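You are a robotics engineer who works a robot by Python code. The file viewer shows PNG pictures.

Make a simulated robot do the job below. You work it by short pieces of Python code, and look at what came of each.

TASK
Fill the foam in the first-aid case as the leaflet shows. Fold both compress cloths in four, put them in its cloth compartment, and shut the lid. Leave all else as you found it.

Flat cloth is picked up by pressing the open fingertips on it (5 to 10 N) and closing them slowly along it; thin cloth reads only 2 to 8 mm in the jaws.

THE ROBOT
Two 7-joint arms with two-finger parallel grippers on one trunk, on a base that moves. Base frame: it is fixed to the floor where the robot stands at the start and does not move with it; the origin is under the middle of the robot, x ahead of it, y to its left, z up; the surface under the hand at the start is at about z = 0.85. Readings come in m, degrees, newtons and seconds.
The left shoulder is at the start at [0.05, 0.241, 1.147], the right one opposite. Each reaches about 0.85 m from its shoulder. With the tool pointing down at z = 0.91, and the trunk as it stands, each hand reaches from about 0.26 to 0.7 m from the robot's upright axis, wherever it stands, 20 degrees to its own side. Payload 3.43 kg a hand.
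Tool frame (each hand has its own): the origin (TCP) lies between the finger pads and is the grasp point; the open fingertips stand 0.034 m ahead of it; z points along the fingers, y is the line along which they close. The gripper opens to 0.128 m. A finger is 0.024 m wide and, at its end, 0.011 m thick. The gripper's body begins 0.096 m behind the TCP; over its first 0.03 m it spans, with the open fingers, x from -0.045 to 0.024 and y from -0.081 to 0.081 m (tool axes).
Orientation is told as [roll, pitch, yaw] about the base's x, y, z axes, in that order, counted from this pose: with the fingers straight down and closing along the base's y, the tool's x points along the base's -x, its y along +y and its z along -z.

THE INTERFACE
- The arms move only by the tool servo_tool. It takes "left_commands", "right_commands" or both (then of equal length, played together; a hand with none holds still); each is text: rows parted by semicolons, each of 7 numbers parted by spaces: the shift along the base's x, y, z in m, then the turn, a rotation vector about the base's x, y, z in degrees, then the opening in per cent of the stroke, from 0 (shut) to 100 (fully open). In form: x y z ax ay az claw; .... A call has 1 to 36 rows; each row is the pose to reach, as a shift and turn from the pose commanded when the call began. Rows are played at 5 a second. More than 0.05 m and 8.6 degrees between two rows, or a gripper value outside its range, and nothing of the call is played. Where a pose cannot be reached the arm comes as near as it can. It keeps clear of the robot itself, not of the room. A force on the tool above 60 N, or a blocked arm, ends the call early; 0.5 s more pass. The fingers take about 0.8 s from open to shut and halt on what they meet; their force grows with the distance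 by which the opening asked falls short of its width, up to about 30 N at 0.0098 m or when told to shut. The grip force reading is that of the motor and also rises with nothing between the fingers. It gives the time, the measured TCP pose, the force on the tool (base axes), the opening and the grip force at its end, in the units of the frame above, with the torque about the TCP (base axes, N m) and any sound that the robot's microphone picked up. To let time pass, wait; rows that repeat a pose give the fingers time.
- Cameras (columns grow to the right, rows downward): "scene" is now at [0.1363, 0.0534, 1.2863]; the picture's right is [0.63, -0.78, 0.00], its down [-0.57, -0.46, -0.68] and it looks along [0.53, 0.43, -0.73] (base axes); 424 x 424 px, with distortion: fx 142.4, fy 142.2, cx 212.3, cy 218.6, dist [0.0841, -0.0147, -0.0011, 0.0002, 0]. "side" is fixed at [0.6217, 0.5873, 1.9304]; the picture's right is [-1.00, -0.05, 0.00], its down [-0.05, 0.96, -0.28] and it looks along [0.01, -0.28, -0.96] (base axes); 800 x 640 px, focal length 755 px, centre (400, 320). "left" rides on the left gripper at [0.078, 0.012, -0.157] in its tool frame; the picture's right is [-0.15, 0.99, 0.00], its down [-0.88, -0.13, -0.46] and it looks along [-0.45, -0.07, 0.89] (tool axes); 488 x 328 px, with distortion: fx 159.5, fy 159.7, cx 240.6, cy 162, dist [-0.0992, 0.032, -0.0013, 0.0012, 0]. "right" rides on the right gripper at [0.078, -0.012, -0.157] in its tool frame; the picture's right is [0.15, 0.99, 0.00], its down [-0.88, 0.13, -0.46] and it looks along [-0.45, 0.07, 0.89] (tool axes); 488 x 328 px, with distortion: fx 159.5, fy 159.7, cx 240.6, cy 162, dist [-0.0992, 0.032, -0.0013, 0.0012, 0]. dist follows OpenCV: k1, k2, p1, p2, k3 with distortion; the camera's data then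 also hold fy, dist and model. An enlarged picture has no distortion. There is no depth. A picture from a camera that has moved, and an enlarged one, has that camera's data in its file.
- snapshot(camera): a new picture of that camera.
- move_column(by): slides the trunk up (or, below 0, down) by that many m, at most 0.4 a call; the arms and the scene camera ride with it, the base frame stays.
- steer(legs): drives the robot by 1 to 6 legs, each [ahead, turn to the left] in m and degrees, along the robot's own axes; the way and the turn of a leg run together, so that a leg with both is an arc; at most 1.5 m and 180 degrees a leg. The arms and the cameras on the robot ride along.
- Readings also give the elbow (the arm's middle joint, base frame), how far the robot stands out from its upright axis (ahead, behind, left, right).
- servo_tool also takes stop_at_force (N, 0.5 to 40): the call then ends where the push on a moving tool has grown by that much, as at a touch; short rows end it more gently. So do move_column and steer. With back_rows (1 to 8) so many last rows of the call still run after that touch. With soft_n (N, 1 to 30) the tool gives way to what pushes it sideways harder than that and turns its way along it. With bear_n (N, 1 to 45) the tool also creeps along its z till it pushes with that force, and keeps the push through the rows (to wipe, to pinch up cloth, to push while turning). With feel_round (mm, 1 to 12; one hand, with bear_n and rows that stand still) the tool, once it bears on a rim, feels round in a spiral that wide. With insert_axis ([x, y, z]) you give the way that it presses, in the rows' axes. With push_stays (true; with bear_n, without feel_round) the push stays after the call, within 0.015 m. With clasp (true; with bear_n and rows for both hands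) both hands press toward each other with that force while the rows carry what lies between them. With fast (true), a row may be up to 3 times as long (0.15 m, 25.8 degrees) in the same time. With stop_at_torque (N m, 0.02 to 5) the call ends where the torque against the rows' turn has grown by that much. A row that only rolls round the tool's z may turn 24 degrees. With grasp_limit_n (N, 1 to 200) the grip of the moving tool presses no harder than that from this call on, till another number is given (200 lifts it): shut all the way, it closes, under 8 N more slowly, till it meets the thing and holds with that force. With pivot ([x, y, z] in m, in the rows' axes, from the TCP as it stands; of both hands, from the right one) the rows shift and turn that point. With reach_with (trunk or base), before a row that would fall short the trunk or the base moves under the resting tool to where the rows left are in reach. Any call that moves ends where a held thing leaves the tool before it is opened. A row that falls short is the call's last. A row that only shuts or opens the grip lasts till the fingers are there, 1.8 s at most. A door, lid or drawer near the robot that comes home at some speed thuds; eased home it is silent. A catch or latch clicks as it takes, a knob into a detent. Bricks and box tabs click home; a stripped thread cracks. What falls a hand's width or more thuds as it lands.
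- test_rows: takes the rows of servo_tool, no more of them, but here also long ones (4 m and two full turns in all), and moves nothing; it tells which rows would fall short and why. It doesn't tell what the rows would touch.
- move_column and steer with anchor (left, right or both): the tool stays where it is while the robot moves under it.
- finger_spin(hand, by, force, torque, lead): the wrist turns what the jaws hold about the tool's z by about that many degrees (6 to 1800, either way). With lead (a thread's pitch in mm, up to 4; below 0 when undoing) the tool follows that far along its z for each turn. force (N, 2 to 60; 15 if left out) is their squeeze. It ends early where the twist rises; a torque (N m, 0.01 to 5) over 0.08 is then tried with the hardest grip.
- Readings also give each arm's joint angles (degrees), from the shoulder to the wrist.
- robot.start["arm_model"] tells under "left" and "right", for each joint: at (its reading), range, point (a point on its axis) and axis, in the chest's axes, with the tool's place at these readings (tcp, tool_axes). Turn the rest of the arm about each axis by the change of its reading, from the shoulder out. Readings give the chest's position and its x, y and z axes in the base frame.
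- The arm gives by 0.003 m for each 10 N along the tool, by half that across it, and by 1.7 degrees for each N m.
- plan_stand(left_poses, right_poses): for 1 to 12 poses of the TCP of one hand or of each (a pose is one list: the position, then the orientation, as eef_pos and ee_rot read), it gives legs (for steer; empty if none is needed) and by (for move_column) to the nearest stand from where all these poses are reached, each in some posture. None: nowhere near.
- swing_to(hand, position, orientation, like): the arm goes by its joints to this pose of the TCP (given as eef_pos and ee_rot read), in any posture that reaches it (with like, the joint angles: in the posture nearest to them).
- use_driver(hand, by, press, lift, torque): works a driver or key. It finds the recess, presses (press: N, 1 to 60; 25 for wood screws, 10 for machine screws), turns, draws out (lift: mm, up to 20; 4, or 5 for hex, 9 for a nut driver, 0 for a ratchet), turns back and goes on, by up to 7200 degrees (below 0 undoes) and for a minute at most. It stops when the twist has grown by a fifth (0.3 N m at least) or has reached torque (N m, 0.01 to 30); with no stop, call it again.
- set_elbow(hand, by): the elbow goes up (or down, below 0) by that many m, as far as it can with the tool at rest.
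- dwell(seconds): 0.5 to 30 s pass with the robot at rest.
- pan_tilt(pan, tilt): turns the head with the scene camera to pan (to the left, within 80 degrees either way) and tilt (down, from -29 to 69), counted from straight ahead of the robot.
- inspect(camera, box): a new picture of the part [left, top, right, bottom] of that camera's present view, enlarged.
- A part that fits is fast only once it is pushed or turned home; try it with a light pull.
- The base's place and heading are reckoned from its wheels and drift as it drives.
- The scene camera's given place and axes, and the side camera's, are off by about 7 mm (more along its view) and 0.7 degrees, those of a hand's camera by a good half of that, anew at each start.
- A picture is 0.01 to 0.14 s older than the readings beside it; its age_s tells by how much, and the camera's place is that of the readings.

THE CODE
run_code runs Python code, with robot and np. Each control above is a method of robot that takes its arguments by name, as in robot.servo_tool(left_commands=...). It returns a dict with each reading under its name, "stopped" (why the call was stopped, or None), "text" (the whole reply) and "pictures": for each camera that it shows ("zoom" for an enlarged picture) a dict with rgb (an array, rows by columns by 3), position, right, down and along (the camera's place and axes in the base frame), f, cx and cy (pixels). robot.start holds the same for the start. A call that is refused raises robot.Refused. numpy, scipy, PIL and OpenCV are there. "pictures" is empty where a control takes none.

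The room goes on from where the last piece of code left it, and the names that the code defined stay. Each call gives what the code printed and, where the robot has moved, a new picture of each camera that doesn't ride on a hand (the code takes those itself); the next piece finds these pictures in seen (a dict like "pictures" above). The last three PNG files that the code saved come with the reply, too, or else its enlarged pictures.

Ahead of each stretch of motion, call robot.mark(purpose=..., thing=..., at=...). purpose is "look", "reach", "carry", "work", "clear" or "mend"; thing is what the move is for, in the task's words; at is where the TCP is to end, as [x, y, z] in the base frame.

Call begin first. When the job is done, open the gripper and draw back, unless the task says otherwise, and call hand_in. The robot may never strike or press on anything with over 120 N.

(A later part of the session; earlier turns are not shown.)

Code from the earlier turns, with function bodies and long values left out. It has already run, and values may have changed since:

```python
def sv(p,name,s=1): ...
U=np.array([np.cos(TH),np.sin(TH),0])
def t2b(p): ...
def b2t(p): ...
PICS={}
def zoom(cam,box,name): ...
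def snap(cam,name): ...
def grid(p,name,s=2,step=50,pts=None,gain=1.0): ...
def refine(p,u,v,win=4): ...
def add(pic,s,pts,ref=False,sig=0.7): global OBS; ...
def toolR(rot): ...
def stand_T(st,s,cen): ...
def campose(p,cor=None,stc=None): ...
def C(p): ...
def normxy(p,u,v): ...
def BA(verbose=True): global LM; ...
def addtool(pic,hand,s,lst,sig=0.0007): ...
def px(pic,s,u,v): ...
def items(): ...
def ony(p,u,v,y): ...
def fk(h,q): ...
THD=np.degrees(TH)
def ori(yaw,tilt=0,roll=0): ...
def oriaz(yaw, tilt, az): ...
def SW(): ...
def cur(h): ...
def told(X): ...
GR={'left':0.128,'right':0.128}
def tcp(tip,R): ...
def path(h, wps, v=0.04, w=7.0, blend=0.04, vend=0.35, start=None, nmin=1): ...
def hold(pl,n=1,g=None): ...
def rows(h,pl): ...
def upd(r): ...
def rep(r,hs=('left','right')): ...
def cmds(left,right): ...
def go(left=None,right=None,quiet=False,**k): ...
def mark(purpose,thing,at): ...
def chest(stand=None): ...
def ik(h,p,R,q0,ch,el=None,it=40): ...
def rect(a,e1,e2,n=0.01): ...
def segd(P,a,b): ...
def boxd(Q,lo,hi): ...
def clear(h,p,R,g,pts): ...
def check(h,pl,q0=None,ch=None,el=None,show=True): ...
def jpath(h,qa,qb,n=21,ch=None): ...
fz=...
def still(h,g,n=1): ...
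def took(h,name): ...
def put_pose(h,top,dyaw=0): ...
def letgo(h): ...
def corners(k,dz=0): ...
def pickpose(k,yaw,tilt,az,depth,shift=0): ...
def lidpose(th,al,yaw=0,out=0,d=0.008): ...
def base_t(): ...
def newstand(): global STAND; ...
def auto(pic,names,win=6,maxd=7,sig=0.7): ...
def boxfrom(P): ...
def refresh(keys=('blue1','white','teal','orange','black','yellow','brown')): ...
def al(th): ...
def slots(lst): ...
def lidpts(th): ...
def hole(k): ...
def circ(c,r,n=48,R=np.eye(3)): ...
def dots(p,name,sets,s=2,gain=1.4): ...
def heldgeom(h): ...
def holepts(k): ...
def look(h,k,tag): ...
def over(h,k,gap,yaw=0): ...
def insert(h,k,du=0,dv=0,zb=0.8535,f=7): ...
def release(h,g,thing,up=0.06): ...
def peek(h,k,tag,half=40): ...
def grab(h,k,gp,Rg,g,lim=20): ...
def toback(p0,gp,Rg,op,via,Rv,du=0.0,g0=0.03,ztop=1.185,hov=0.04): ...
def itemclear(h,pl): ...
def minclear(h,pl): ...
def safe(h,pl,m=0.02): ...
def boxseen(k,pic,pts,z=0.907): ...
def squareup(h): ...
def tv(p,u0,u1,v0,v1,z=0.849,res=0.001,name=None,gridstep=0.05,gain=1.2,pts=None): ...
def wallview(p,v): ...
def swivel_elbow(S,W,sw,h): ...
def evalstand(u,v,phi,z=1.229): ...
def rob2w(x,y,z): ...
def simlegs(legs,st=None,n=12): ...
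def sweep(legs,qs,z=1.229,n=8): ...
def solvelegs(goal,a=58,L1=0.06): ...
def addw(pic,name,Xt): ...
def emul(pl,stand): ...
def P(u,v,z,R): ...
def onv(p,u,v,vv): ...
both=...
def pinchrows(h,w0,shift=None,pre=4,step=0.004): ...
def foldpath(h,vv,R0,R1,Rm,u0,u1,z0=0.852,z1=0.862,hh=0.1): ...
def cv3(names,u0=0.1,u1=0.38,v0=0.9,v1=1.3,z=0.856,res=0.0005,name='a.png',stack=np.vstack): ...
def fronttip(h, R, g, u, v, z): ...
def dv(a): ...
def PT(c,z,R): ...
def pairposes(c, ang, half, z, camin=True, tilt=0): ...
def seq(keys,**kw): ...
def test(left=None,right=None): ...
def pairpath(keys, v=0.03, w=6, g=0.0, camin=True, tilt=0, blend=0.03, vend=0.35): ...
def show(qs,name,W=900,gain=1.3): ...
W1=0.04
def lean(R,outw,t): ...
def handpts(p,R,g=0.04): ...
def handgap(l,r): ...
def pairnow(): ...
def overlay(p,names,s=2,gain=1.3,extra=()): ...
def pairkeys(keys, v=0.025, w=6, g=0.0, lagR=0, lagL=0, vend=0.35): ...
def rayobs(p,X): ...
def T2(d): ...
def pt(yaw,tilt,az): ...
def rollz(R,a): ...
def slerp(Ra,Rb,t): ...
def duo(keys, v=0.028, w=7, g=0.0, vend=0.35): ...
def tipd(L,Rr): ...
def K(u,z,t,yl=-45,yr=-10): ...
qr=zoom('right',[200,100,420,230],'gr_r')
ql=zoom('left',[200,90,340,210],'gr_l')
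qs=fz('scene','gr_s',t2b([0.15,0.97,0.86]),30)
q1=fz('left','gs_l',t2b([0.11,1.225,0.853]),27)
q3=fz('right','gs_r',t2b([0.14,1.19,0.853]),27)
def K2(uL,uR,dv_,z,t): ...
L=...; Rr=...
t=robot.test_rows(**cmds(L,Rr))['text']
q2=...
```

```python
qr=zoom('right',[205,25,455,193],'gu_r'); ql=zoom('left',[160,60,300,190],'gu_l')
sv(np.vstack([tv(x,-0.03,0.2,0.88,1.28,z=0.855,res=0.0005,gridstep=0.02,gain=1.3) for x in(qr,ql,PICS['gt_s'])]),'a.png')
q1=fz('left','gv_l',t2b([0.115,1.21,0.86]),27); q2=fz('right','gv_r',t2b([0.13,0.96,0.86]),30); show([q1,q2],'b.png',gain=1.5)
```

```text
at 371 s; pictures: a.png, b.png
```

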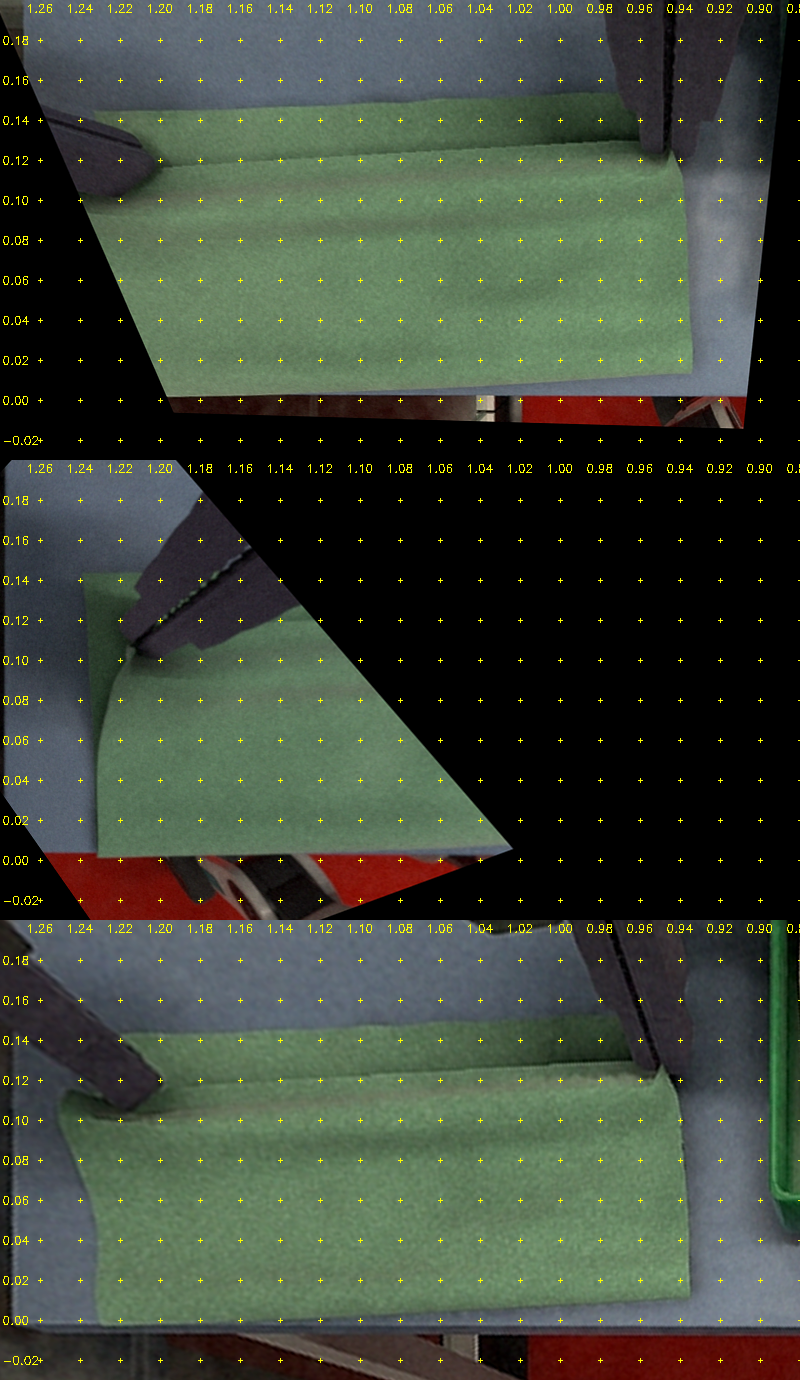

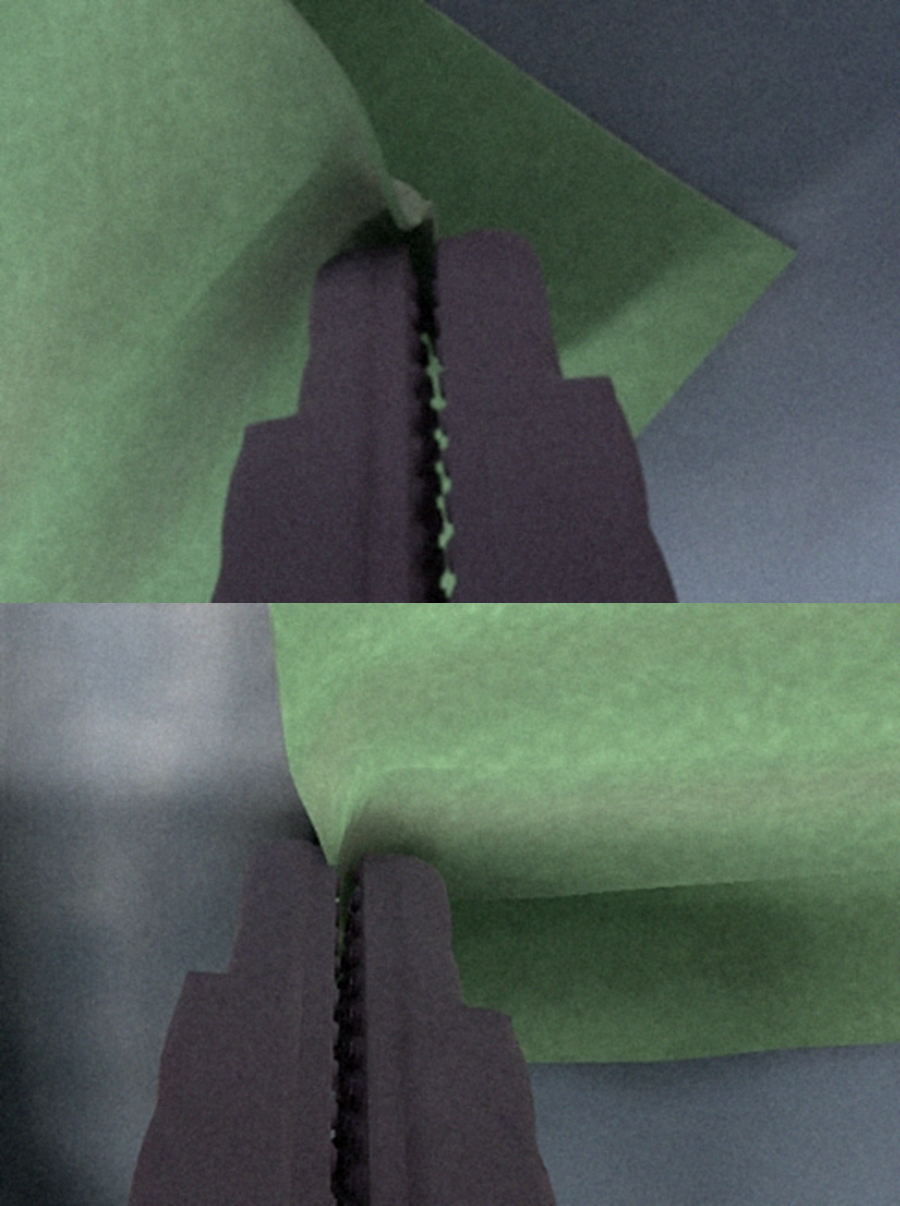

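```python
pL,RLc=cur('left'); pR,RRc=cur('right')
RL2=lean(ori(THD+2),182,2); RR2=lean(ori(THD-178),2,4)
hL=P(0.022,1.083,0.882,RL2); hR=P(0.146,1.088,0.882,RR2)
l=[(pL,RLc,0.012),(pL,RLc,0.022)]+path('left',[(pL+[0,0,0.02]+0.004*U,RLc,0.026,0.008),(P(0.10,1.21,0.91,pt(-35,-6,0)),pt(-35,-6,0),W1,0.02),(P(0.04,1.15,0.91,pt(-10,-4,0)),pt(-10,-4,0),W1),(P(0.018,1.095,0.90,RL2),RL2,W1,0.015),(hL,RL2,W1)],v=0.0105,w=8,start=(pL,RLc,0.022))
r=[(pR,RRc,0.012),(pR,RRc,0.022)]+path('right',[(pR+[0,0,0.02]+0.004*U,RRc,0.026,0.008),(P(0.15,0.945,0.915,ori(THD-35)),ori(THD-35),0.034,0.005),(P(0.175,0.945,0.92,ori(THD-100)),ori(THD-100),0.034,0.005),(P(0.19,0.99,0.915,ori(THD-160)),ori(THD-160),0.034,0.01),(P(0.175,1.065,0.90,RR2),RR2,0.034,0.015),(hR,RR2,0.034)],v=0.022,w=8.4,start=(pR,RRc,0.022))
check('left',l); check('right',r); gp=handgap(l,r); print(gp)
t=robot.test_rows(**cmds(l,r))['text']; print(t[:300])
# later carry
Ls=[];Rs=[]
for cu,cv_,z in((0.084,1.085,0.853),(0.1,1.08,1.0),(0.145,0.95,1.005),(0.147,0.83,0.995),(0.147,0.76,0.92),(0.147,0.725,0.88)):
    Ls.append((P(cu-0.062,cv_,z,RL2),RL2,0)); Rs.append((P(cu+0.062,cv_,z,RR2),RR2,0))
n=max(len(l),len(r)); L0=hold(l,n-len(l))[::3]+[l[-1]]; R0=hold(r,n-len(r))[::3]+[r[-1]]
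test(L0+Ls,R0+Rs)
for h,a,b_ in(('left',l,Ls),('right',r,Rs)): check(h,a+path(h,[(p,R,g,0.001) for p,R,g in b_],v=0.03,start=a[-1]))
```

```text
left 25 rows ikerr 0.0000 {'leaflet': (0.621, 'body', 24), 'wall': (0.397, 'body', 3), 'lid': (0.284, 'body', 24), 'glass': (0.008, 'upper', 21)} q [  92.   49. -109.  124.   80.  -74.   49.] elbow [-0.199  1.28   1.232] 
     qmin [  88.   35. -109.   77.   80.  -83.  -33.] qmax [  95.   51. -105.  124.   96.  -74.   49.]
right 28 rows ikerr 0.0000 {'leaflet': (0.289, 'upper', 1), 'wall': (0.323, 'cam', 23), 'lid': (0.095, 'body', 19), 'glass': (0.19, 'body', 27)} q [  98.  -22. -129.   46.  -48.   67.   83.] elbow [0.132 0.809 1.258] 
     qmin [  98.  -22. -144.   46.  -66.   49.  -70.] qmax [ 120.    6. -124.   96.  -28.   67.   83.]
[0.128, 0.128, 0.128, 0.129, 0.131, 0.118, 0.103, 0.09, 0.083, 0.083, 0.079, 0.071, 0.073, 0.084, 0.093, 0.093, 0.088, 0.087, 0.08, 0.083, 0.082, 0.084, 0.083, 0.073, 0.071, 0.06, 0.049, 0.044]
every row is in reach
left hand would fall short: row 17 (row 17: the arm would meet the robot's body; short by 0.007 m and 0.0 degrees; no clear posture reaches the last pose from here; it does with the base -0.1 m ahead and 0.0 to the left; it does with the tool turned by [-13.0, -7.0, -1.0] degrees about the base axes; with reach_with the robot looks for a place from which the rows are in reach)
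left 47 rows ikerr 0.0000 {'leaflet': (0.273, 'body', 46), 'wall': (0.397, 'body', 3), 'lid': (0.193, 'body', 46), 'glass': (0.008, 'upper', 21)} q [  93.  -21. -107.   93.   90.  -72.   87.] elbow [0.026 1.007 1.24 ] 
     qmin [  88.  -21. -110.   77.   77.  -85.  -33.] qmax [105.  51. -95. 124. 100. -72.  87.]
right 50 rows ikerr 0.0000 {'leaflet': (0.208, 'fore', 49), 'wall': (0.289, 'cam', 49), 'lid': (0.009, 'cam', 49), 'glass': (0.19, 'body', 27)} q [ 121.   40. -146.  121.  -80.   49.   91.] elbow [0.232 0.495 1.343] 
     qmin [  95.  -22. -146.   46.  -80.   49.  -70.] qmax [ 129.   40. -122.  121.  -28.   77.   91.]
at 371 s; pictures: scene, side
```

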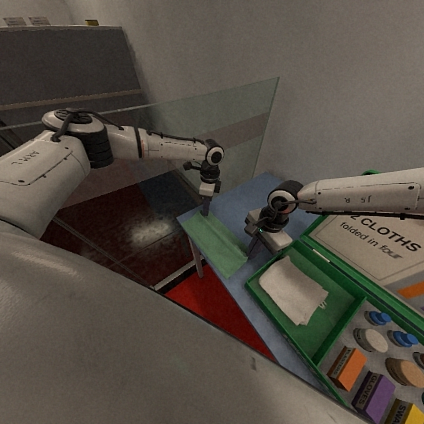

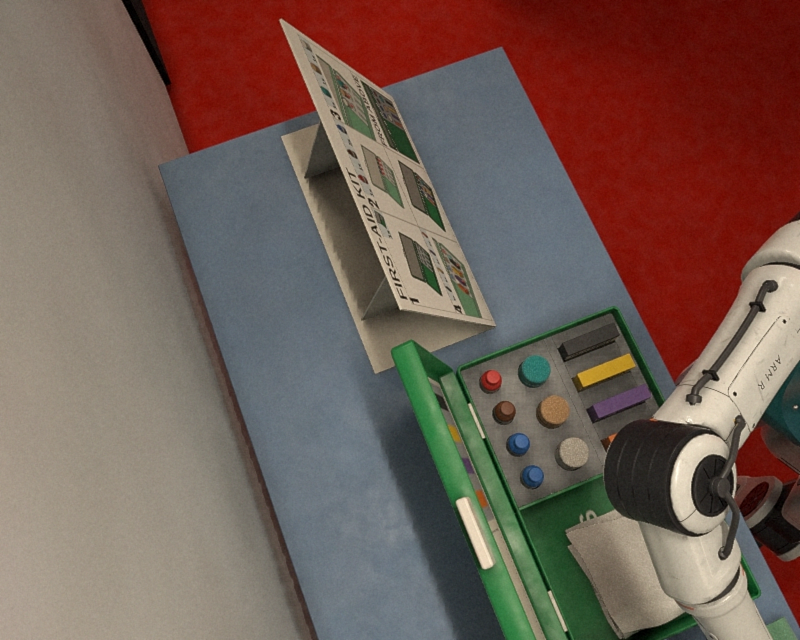

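```python
RL2=ori(THD+2); hL=P(0.022,1.083,0.882,RL2)
l=[(pL,RLc,0.012),(pL,RLc,0.022)]+path('left',[(pL+[0,0,0.02]+0.004*U,RLc,0.026,0.008),(P(0.10,1.21,0.91,pt(-35,-7,0)),pt(-35,-7,0),W1,0.02),(P(0.042,1.15,0.91,pt(-10,-6,0)),pt(-10,-6,0),W1),(P(0.024,1.095,0.90,pt(2,-1,0)),pt(2,-1,0),W1,0.015),(hL,RL2,W1)],v=0.0105,w=8,start=(pL,RLc,0.022))
check('left',l); gp=handgap(l,r); print(min(gp))
t=robot.test_rows(**cmds(l,r))['text']; print(t[:300])
if min(gp)>=0.02 and 'every row' in t:
    mark('reach','green compress cloth (middle line)',hL)
    r_=go(l,r)
    q2=fz('scene','gw_s',t2b([0.08,1.08,0.87]),70); show([q2],'a.png',gain=1.4)
    l_=snap('left','gw_l'); r_=snap('right','gw_r')
    cv3(['gw_l','gw_r'],u0=-0.03,u1=0.2,v0=0.9,v1=1.28,z=0.853,res=0.0005,name='c.png')
```

```text
left 24 rows ikerr 0.0000 {'leaflet': (0.62, 'body', 23), 'wall': (0.397, 'body', 3), 'lid': (0.28, 'body', 23), 'glass': (0.012, 'upper', 20)} q [  92.   47. -109.  122.   82.  -75.   48.] elbow [-0.192  1.278  1.234] 
     qmin [  88.   35. -109.   77.   82.  -84.  -33.] qmax [  95.   48. -105.  122.   96.  -75.   48.]
0.039
every row is in reach
t 378.1 stopped: None chest z 1.2323
  left T [0.0222 1.0835 0.9159] rot [0.1, 0.1, 26.6] w 0.0389 gf 0.1 F [-1.5, 2.9, 0.6] M [-0.36, -0.2, 0.07] q [92.7, 47.1, -109.4, 121.6, 82.2, -74.4, 48.4] el [-0.191  1.278  1.236]
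  right T [0.1487 1.0877 0.9162] rot [-0.3, -4.2, -153.6] w 0.0338 gf 0.1 F [2.3, 1.7, 2.0] M [-0.13, 0.38, 0.03] q [82.1, -15.6, -94.7, 46.4, -89.5, 82.7, 89.0] el [0.154 0.789 1.19 ]
  > left joints allow a turn about the tool's z of: [220.0, -120.0]
  > right joints allow a turn about the tool's z of: [80.0, -260.0]
at 378 s; pictures: scene, side, a.png, c.png
```

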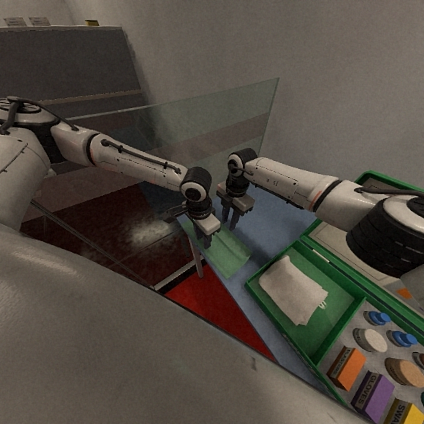

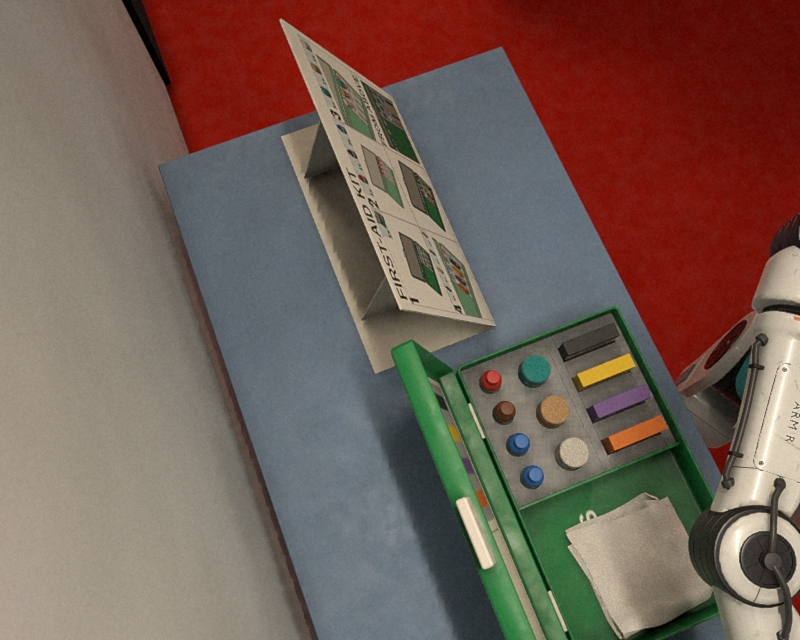

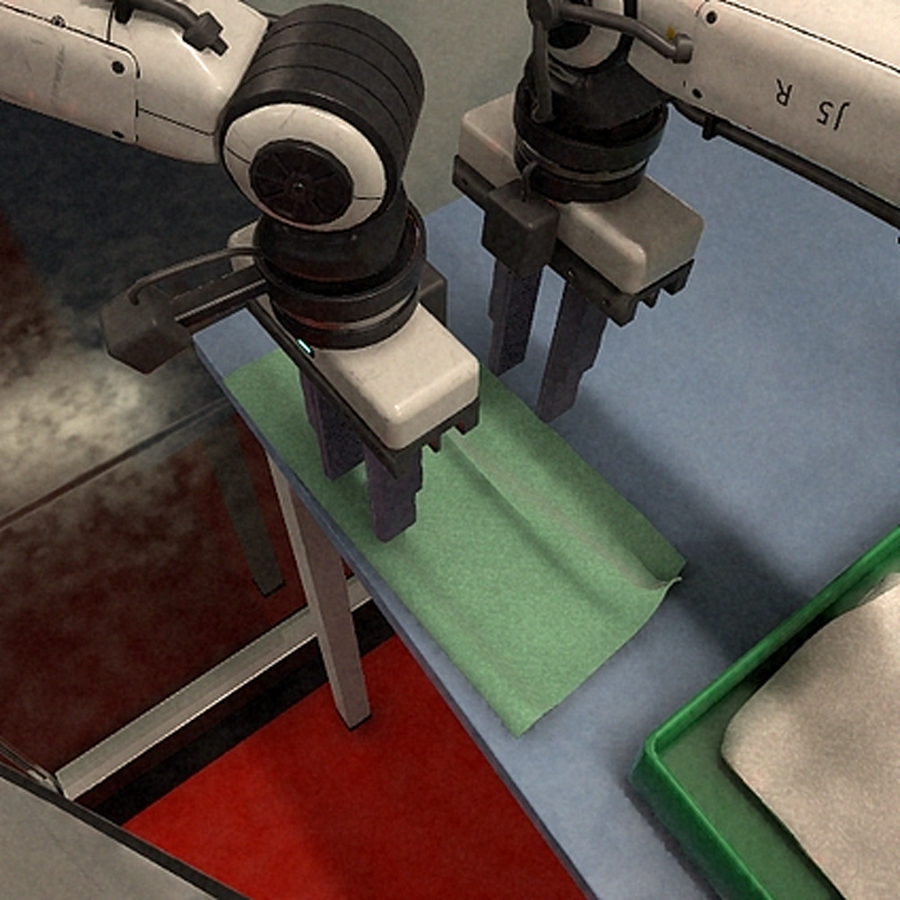

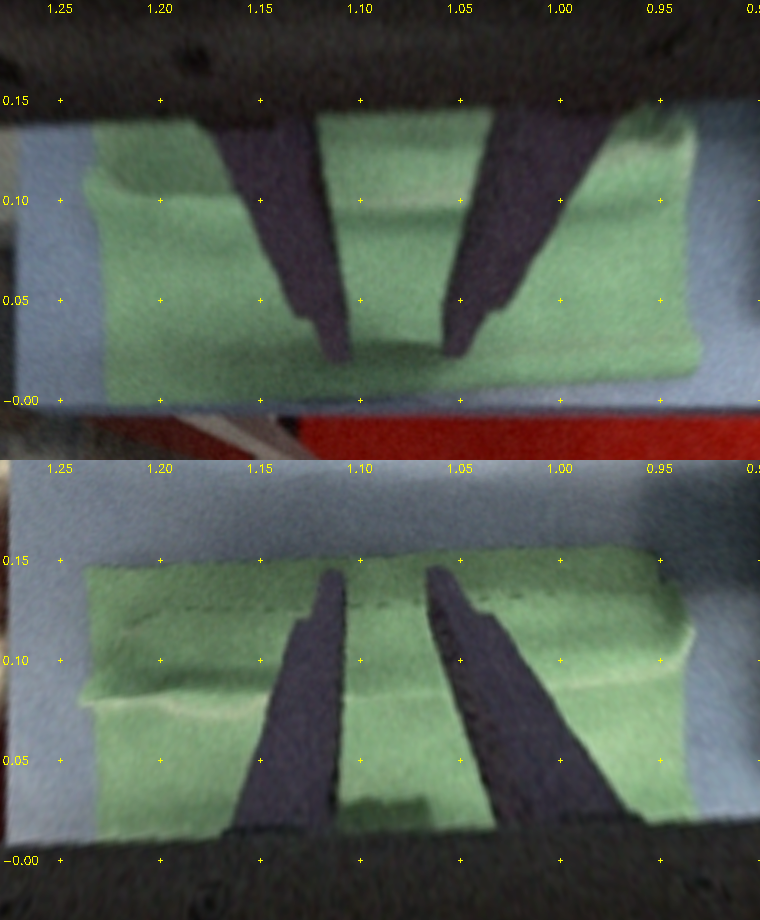

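```python
q1=fz('right','gx_a',t2b([0.11,1.17,0.853]),55); q2=fz('right','gx_b',t2b([0.11,0.995,0.853]),55); show([q1,q2],'a.png',gain=1.7)
q3=fz('left','gx_c',t2b([0.07,1.17,0.853]),55); q4=fz('left','gx_d',t2b([0.07,0.995,0.853]),55); show([q3,q4],'b.png',gain=1.5)
```

```text
at 378 s; pictures: a.png, b.png
```

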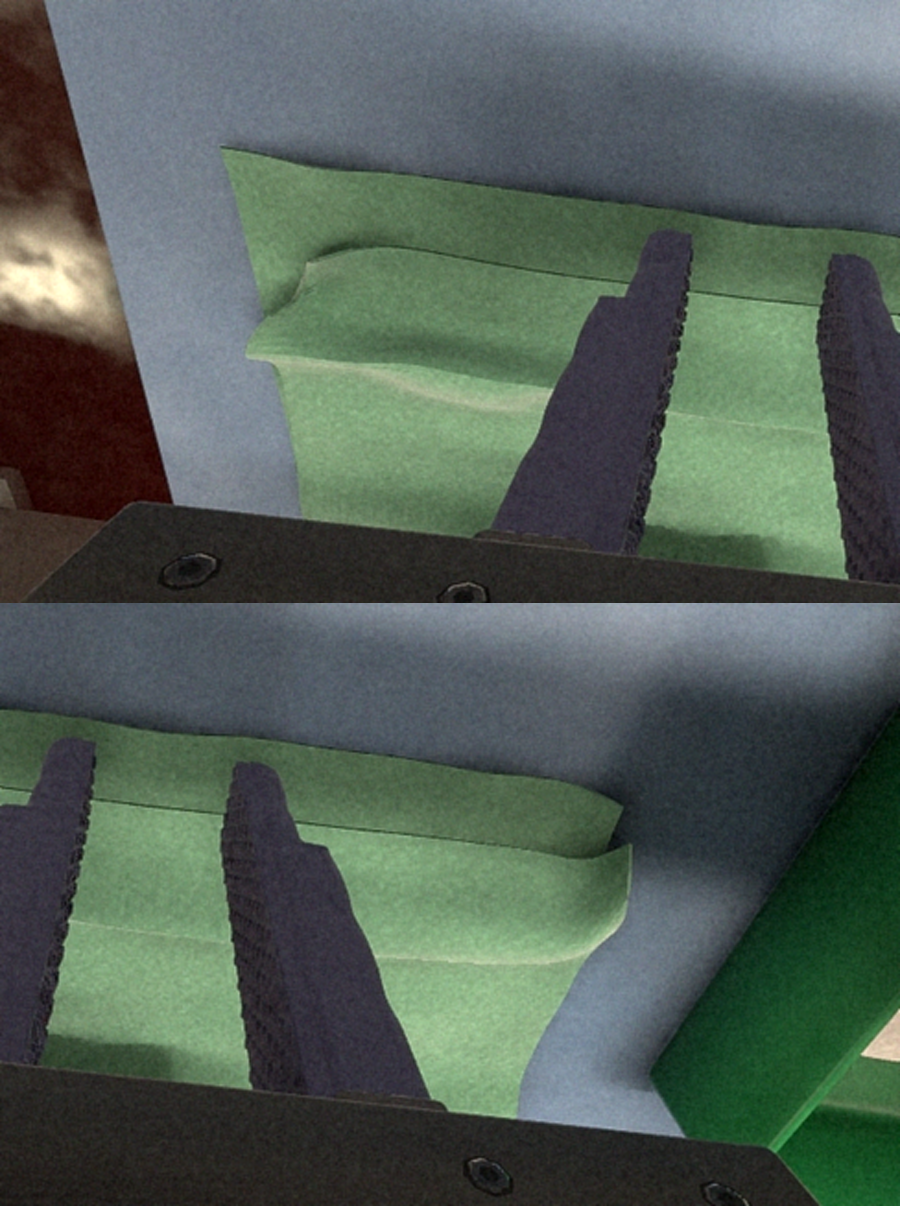

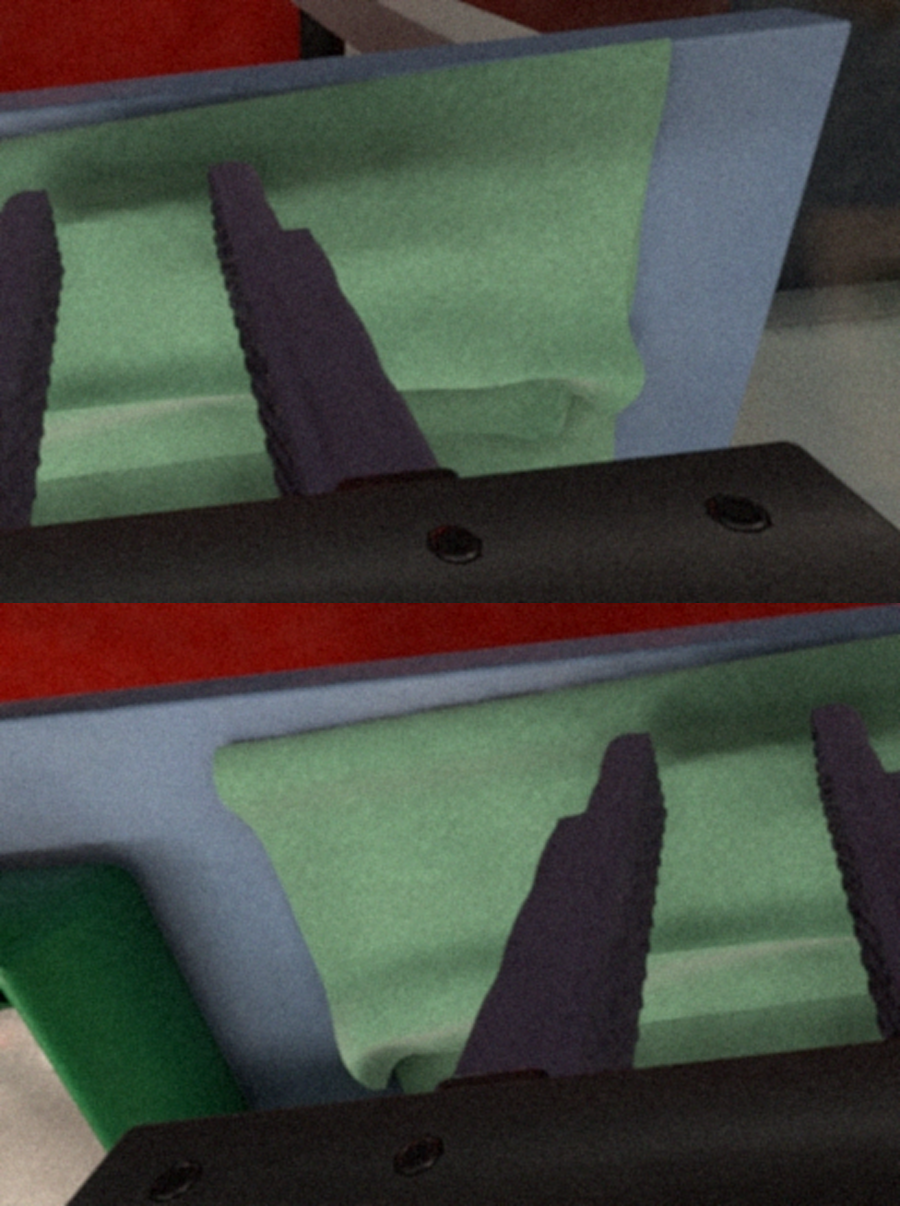

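```python
tL=P(0.0205,1.082,0.8555,RL2); tR=P(0.1415,1.0875,0.8545,RR2)
mark('work','green compress cloth (fold)',tL)
r_=go(path('left',[(tL,RL2,W1)],v=0.012),path('right',[(tR,RR2,0.034)],v=0.012))
def pinchrows2(h,w0,n=10,pre=4):
    p,R=cur(h); return [(p,R,w0)]*pre+[(p+[0,0,1e-4*(i%2)],R,w0*(1-i/n)) for i in range(1,n+1)]+[(p,R,0)]*2
r_=go(pinchrows2('left',W1),pinchrows2('right',0.034),bear_n=7)
both('gy',50)
```

```text
t 379.5 stopped: None chest z 1.2323
  left T [0.0205 1.0817 0.8889] rot [0.1, 0.1, 26.6] w 0.0389 gf 0.1 F [0.0, 1.1, 2.9] M [-0.22, -0.02, 0.26] q [89.2, 46.2, -110.9, 120.3, 78.4, -72.0, 49.2] el [-0.187  1.276  1.222]
  right T [0.1436 1.0877 0.8884] rot [0.1, -3.9, -153.6] w 0.0338 gf 0.2 F [1.4, 1.5, 2.4] M [-0.11, 0.18, 0.03] q [79.3, -16.9, -96.6, 44.5, -90.9, 80.5, 88.8] el [0.146 0.793 1.176]
  > left joints allow a turn about the tool's z of: [220.0, -120.0]
  > right joints allow a turn about the tool's z of: [80.0, -260.0]
t 388.8 stopped: stopped in row 13 (left hand): the held thing left the tool; the commanded pose is now the measured one chest z 1.2321
  left T [0.0217 1.0812 0.8866] rot [0.1, -0.4, 26.5] w 0.0049 gf 5.5 F [0.1, 1.9, 1.0] M [-0.28, -0.12, -0.1] q [88.6, 46.2, -110.7, 120.3, 77.5, -71.7, 49.4] el [-0.187  1.276  1.22 ]
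  right T [0.1423 1.0872 0.886 ] rot [0.1, -3.8, -153.4] w 0.0041 gf 0.1 F [1.0, 0.0, 2.4] M [0.14, 0.19, -0.02] q [79.1, -16.8, -96.8, 44.8, -91.0, 80.2, 88.8] el [0.146 0.793 1.175]
  > left joints allow a turn about the tool's z of: [220.0, -120.0]
  > right joints allow a turn about the tool's z of: [80.0, -260.0]
  > stopped in row 13 (left hand): the held thing left the tool; the commanded pose is now the measured one
at 389 s; pictures: scene, side, b.png
```

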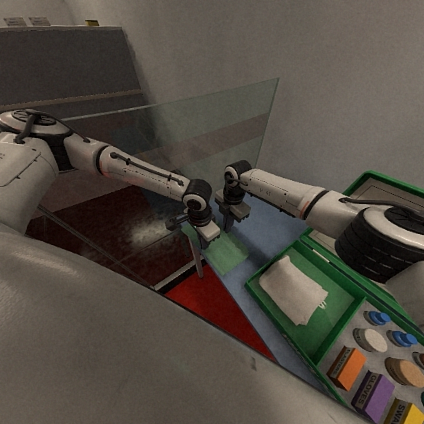

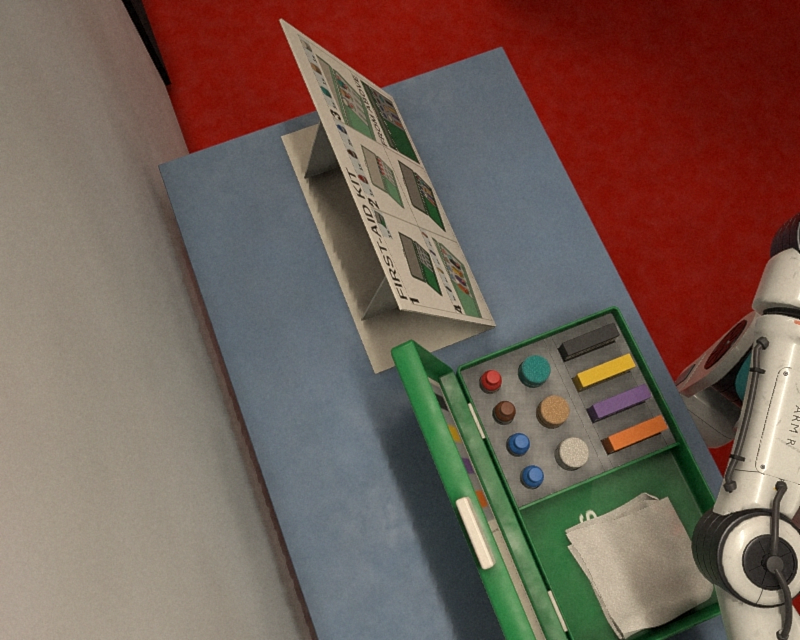

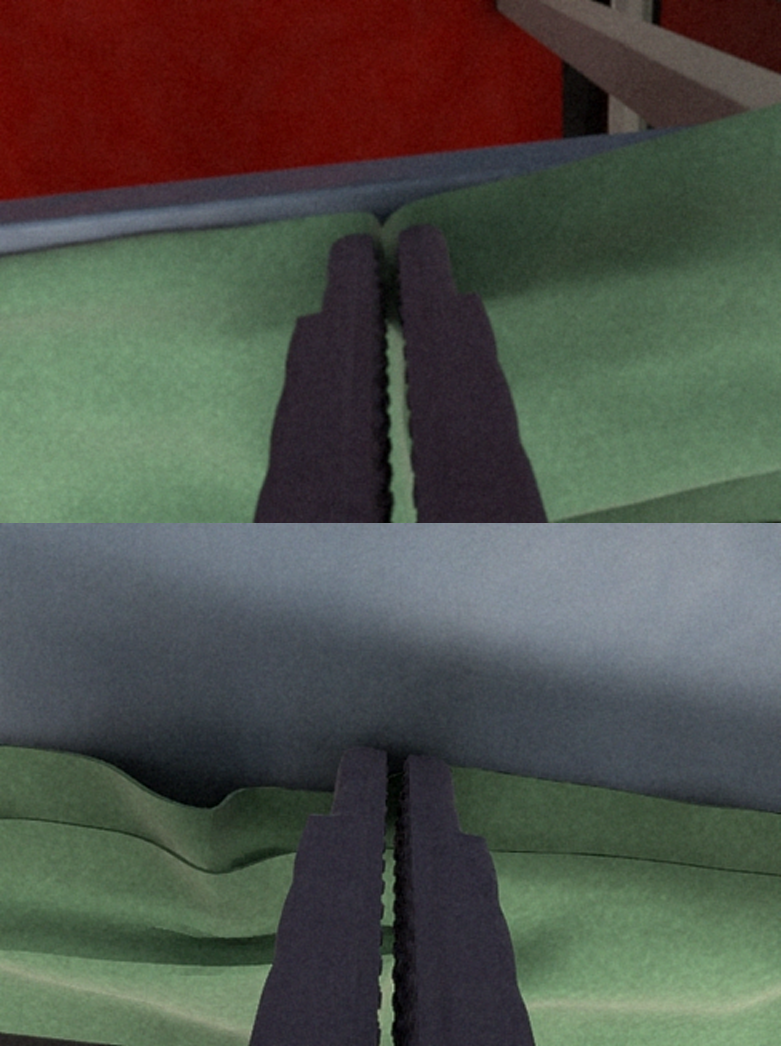

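```python
GR['left']=0.004; GR['right']=0.004
ims=[]
for h in('left','right'):
    p,R=cur(h); ims.append(fz(h,'gz'+h,p+0.03*R[:,2],27))
show(ims,'b.png',gain=2.2)
q2=fz('scene','gz_s',t2b([0.08,1.08,0.86]),42); show([q2],'a.png',gain=1.6)
cv3(['gzleft_w','gzright_w'],u0=-0.03,u1=0.2,v0=0.9,v1=1.28,z=0.853,res=0.0005,name='c.png')
```

```text
at 389 s; pictures: b.png, a.png, c.png
```

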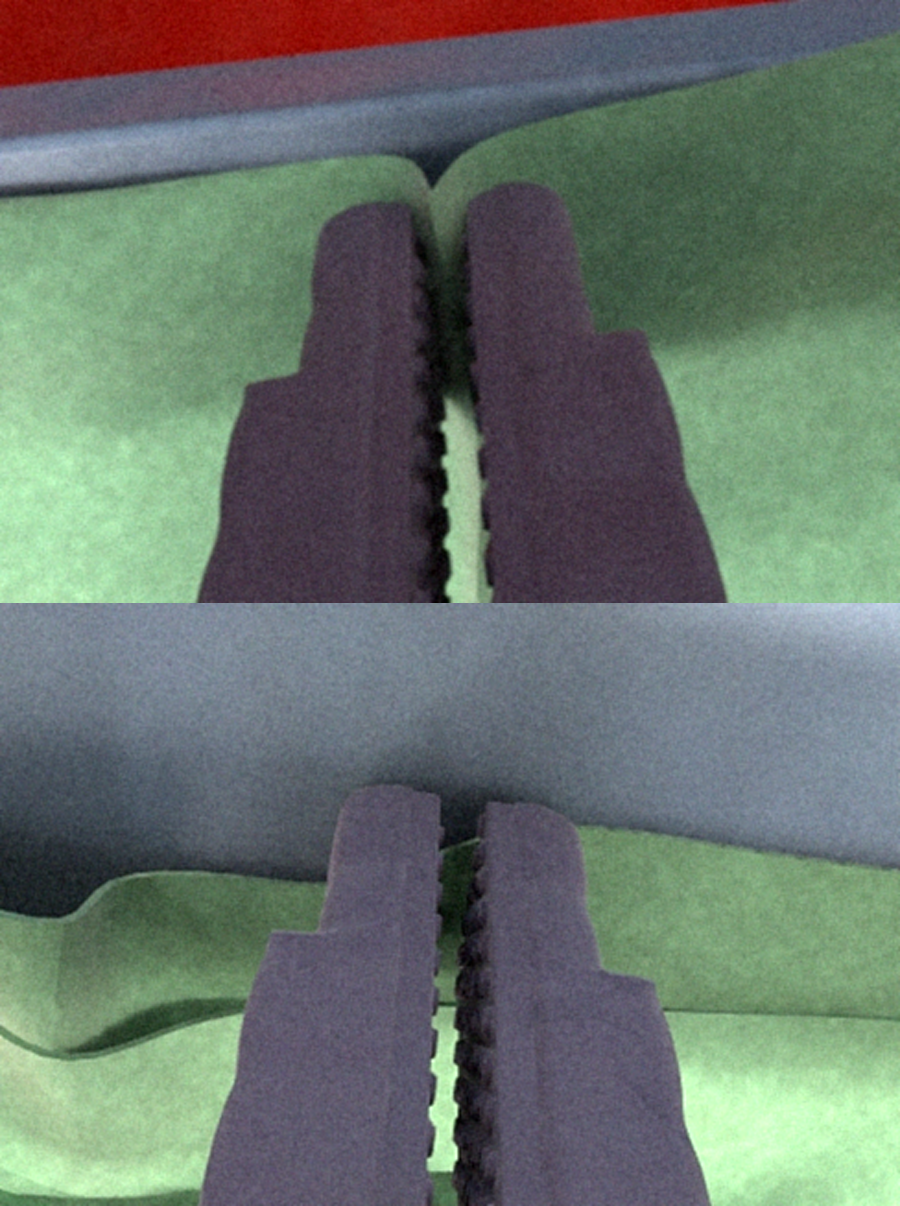

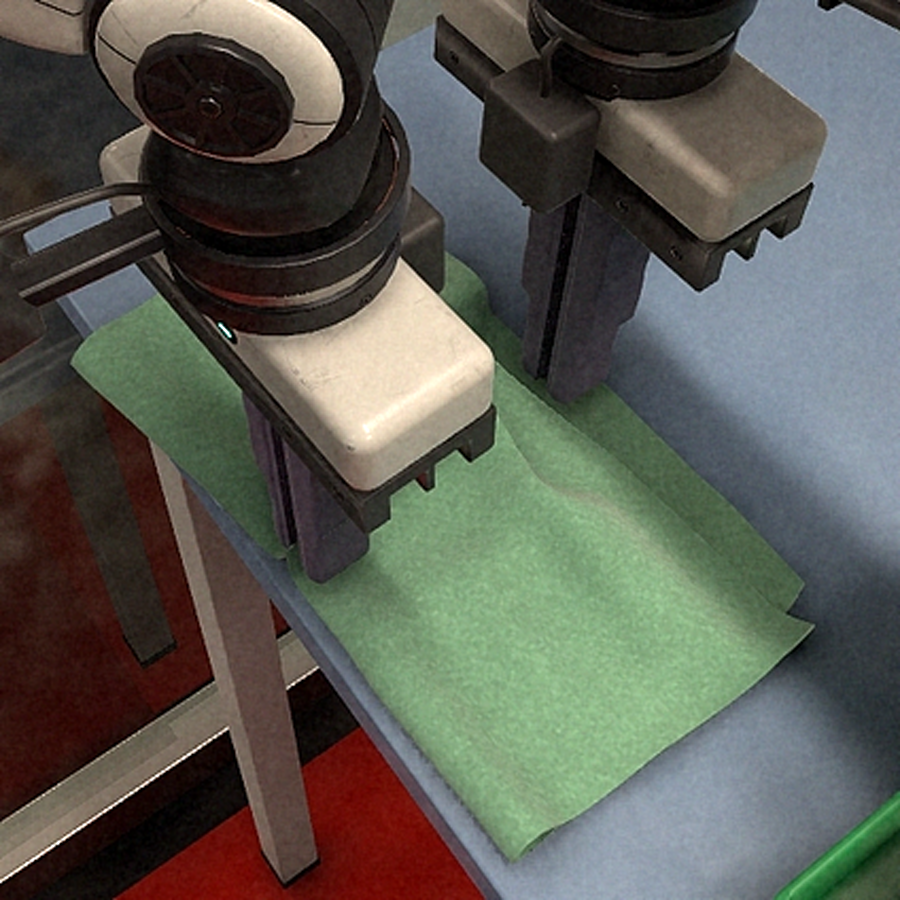

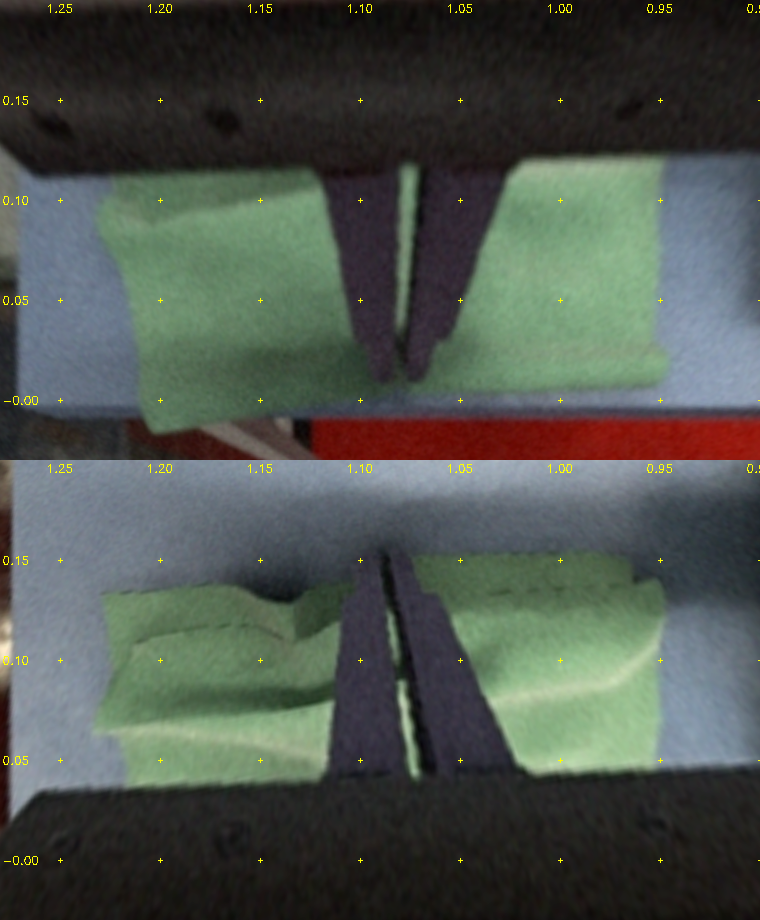

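```python
pR,Rc=cur('right'); RR4=lean(ori(THD-166),14,2)
hR=P(0.134,1.1055,0.876,RR4)
r=path('right',[(pR+[0,0,0.014],Rc,0.012,0.005),(hR,RR4,0.037)],v=0.009,w=4)
l=still('left',0,len(r)); print(handgap(l,r)); check('right',r)
t=robot.test_rows(**cmds(l,r))['text']; print(t[:200])
if 'every row' in t:
    mark('mend','green compress cloth (lower layer)',hR-[0,0,0.022])
    r_=go(l,r)
    q=fz('right','ha_r',t2b([0.135,1.105,0.852]),55); show([q],'b.png',gain=1.9)
    sv(tv(q,0.09,0.17,1.03,1.18,z=0.853,res=0.00018,gridstep=0.01,gain=1.9),'a.png')
```

```text
[0.034, 0.034, 0.032, 0.029, 0.027, 0.025, 0.024]
right 7 rows ikerr 0.0000 {'leaflet': (0.344, 'upper', 1), 'wall': (0.358, 'cam', 0), 'lid': (0.157, 'upper', 1), 'glass': (0.167, 'body', 6)} q [ 81. -22. -96.  39. -91.  82.  76.] elbow [0.127 0.81  1.189] 
     qmin [ 79. -22. -97.  39. -91.  81.  76.] qmax [ 81. -16. -96.  46. -90.  82.  89.]
right hand would fall short: row 4, 5, 6, 7 (row 4: the arm would meet the robot's body; short by 0.005 m and 3.0 degrees; no clear posture reaches the last pose from here; it does with the base 0.2 m
at 389 s; pictures: scene, side
```

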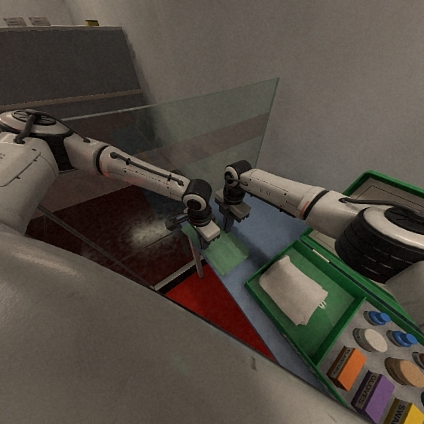

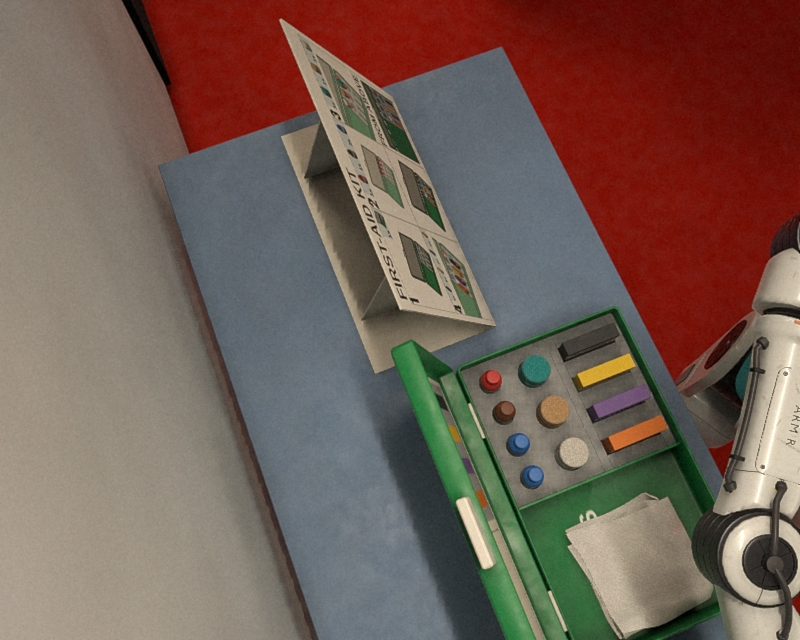

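```python
pL,RLc=cur('left'); tl=b2t(pL+0.034*RLc[:,2])
best=None
for ll,lr,yw in((0,3,-168),(0,4,-168),(1.5,3,-168),(2,3,-166),(2,4,-168)):
    RR4=lean(ori(THD+yw),12,lr); RL4=lean(RLc,190,ll)
    hR=P(0.1345,1.1055,0.876,RR4)
    r=path('right',[(pR+[0,0,0.014],Rc,0.012,0.005),(hR,RR4,0.037)],v=0.009,w=4)
    l=hold([(P(*tl,slerp(RLc,RL4,f)),slerp(RLc,RL4,f),0) for f in(0,0.33,0.66,1)],len(r)-4)
    t=robot.test_rows(**cmds(l+[l[-1]],r+[(hR-[0,0,0.023],RR4,0.037)]))['text']; print(ll,lr,yw,min(handgap(l,r)),t[:120])
    if best is None and 'every row' in t: best=(l,r,RR4,RL4,hR); check('left',l)
```

```text
0 3 -168 0.027 right hand would fall short: row 4, 5, 6, 7 (row 4: the arm would meet the robot's body; short by 0.009 m and 4.0 degree
0 4 -168 0.029 right hand would fall short: row 4, 5, 6, 7 (row 4: the arm would meet the robot's body; short by 0.01 m and 4.0 degrees
1.5 3 -168 0.031 right hand would fall short: row 4, 5, 6, 7 (row 4: the arm would meet the robot's body; short by 0.009 m and 4.0 degree
2 3 -166 0.032 right hand would fall short: row 4, 5, 6, 7, 8 (row 4: the arm would meet the robot's body; short by 0.006 m and 3.0 deg
2 4 -168 0.034 right hand would fall short: row 4, 5, 6, 7 (row 4: the arm would meet the robot's body; short by 0.01 m and 4.0 degrees
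at 389 s; pictures: scene, side
```

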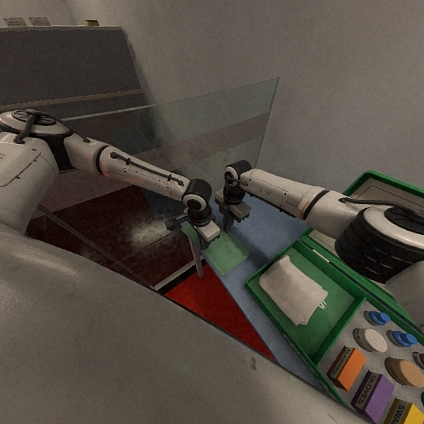

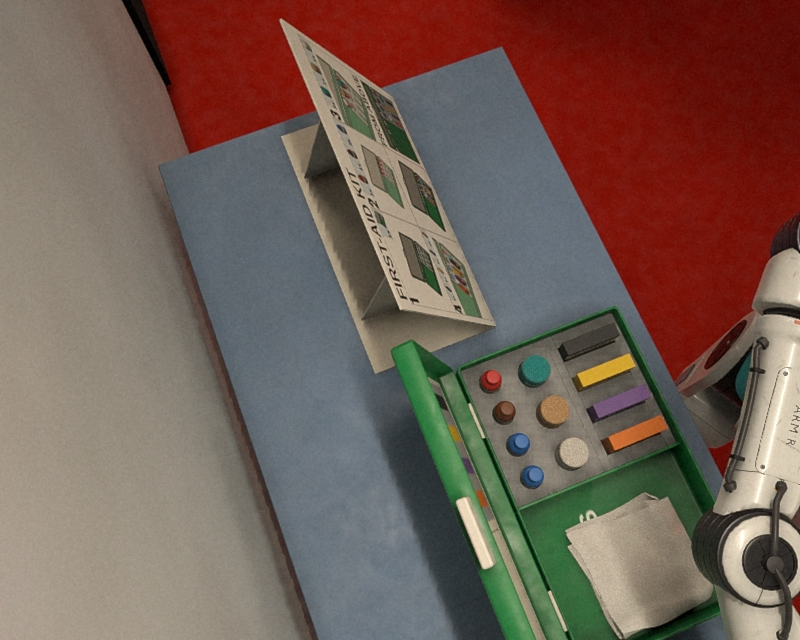

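```python
best=None
for vv,lr,yw in((1.099,2,-170),(1.097,2,-170),(1.095,2,-170),(1.093,2,-170)):
    RR4=lean(ori(THD+yw),0,lr); hR=P(0.136,vv,0.872,RR4)
    r=path('right',[(pR+[0,0,0.012],Rc,0.014,0.005),(hR,RR4,0.044)],v=0.008,w=4); l=still('left',0,len(r))
    t=robot.test_rows(**cmds(l+[l[-1]],r+[(hR-[0,0,0.02],RR4,0.044)]))['text']; print(vv,min(handgap(l,r)),t[:130])
    if 'every row' in t: best=vv; break
if best:
    mark('mend','green compress cloth (lower layer)',hR-[0,0,0.018])
    r_=go(l,r)
    q=fz('right','ha_r',t2b([0.135,1.10,0.852]),55); show([q],'b.png',gain=1.9)
    sv(tv(q,0.09,0.17,1.03,1.18,z=0.853,res=0.00018,gridstep=0.01,gain=1.9),'a.png')
```

```text
1.099 0.025 right hand would fall short: row 5, 6, 7 (row 5: the arm would meet the robot's body; short by 0.007 m and 4.0 degrees; the last p
1.097 0.025 right hand would fall short: row 5, 6, 7 (row 5: the arm would meet the robot's body; short by 0.005 m and 3.0 degrees; the last p
1.095 0.024 right hand would fall short: row 6, 7 (row 6: the arm would meet the robot's body; short by 0.003 m and 2.0 degrees; the last pose
1.093 0.024 right hand would fall short: row 7 (row 7: the arm would meet the robot's body; short by 0.016 m and 0.0 degrees; the last pose is
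at 389 s; pictures: scene, side
```

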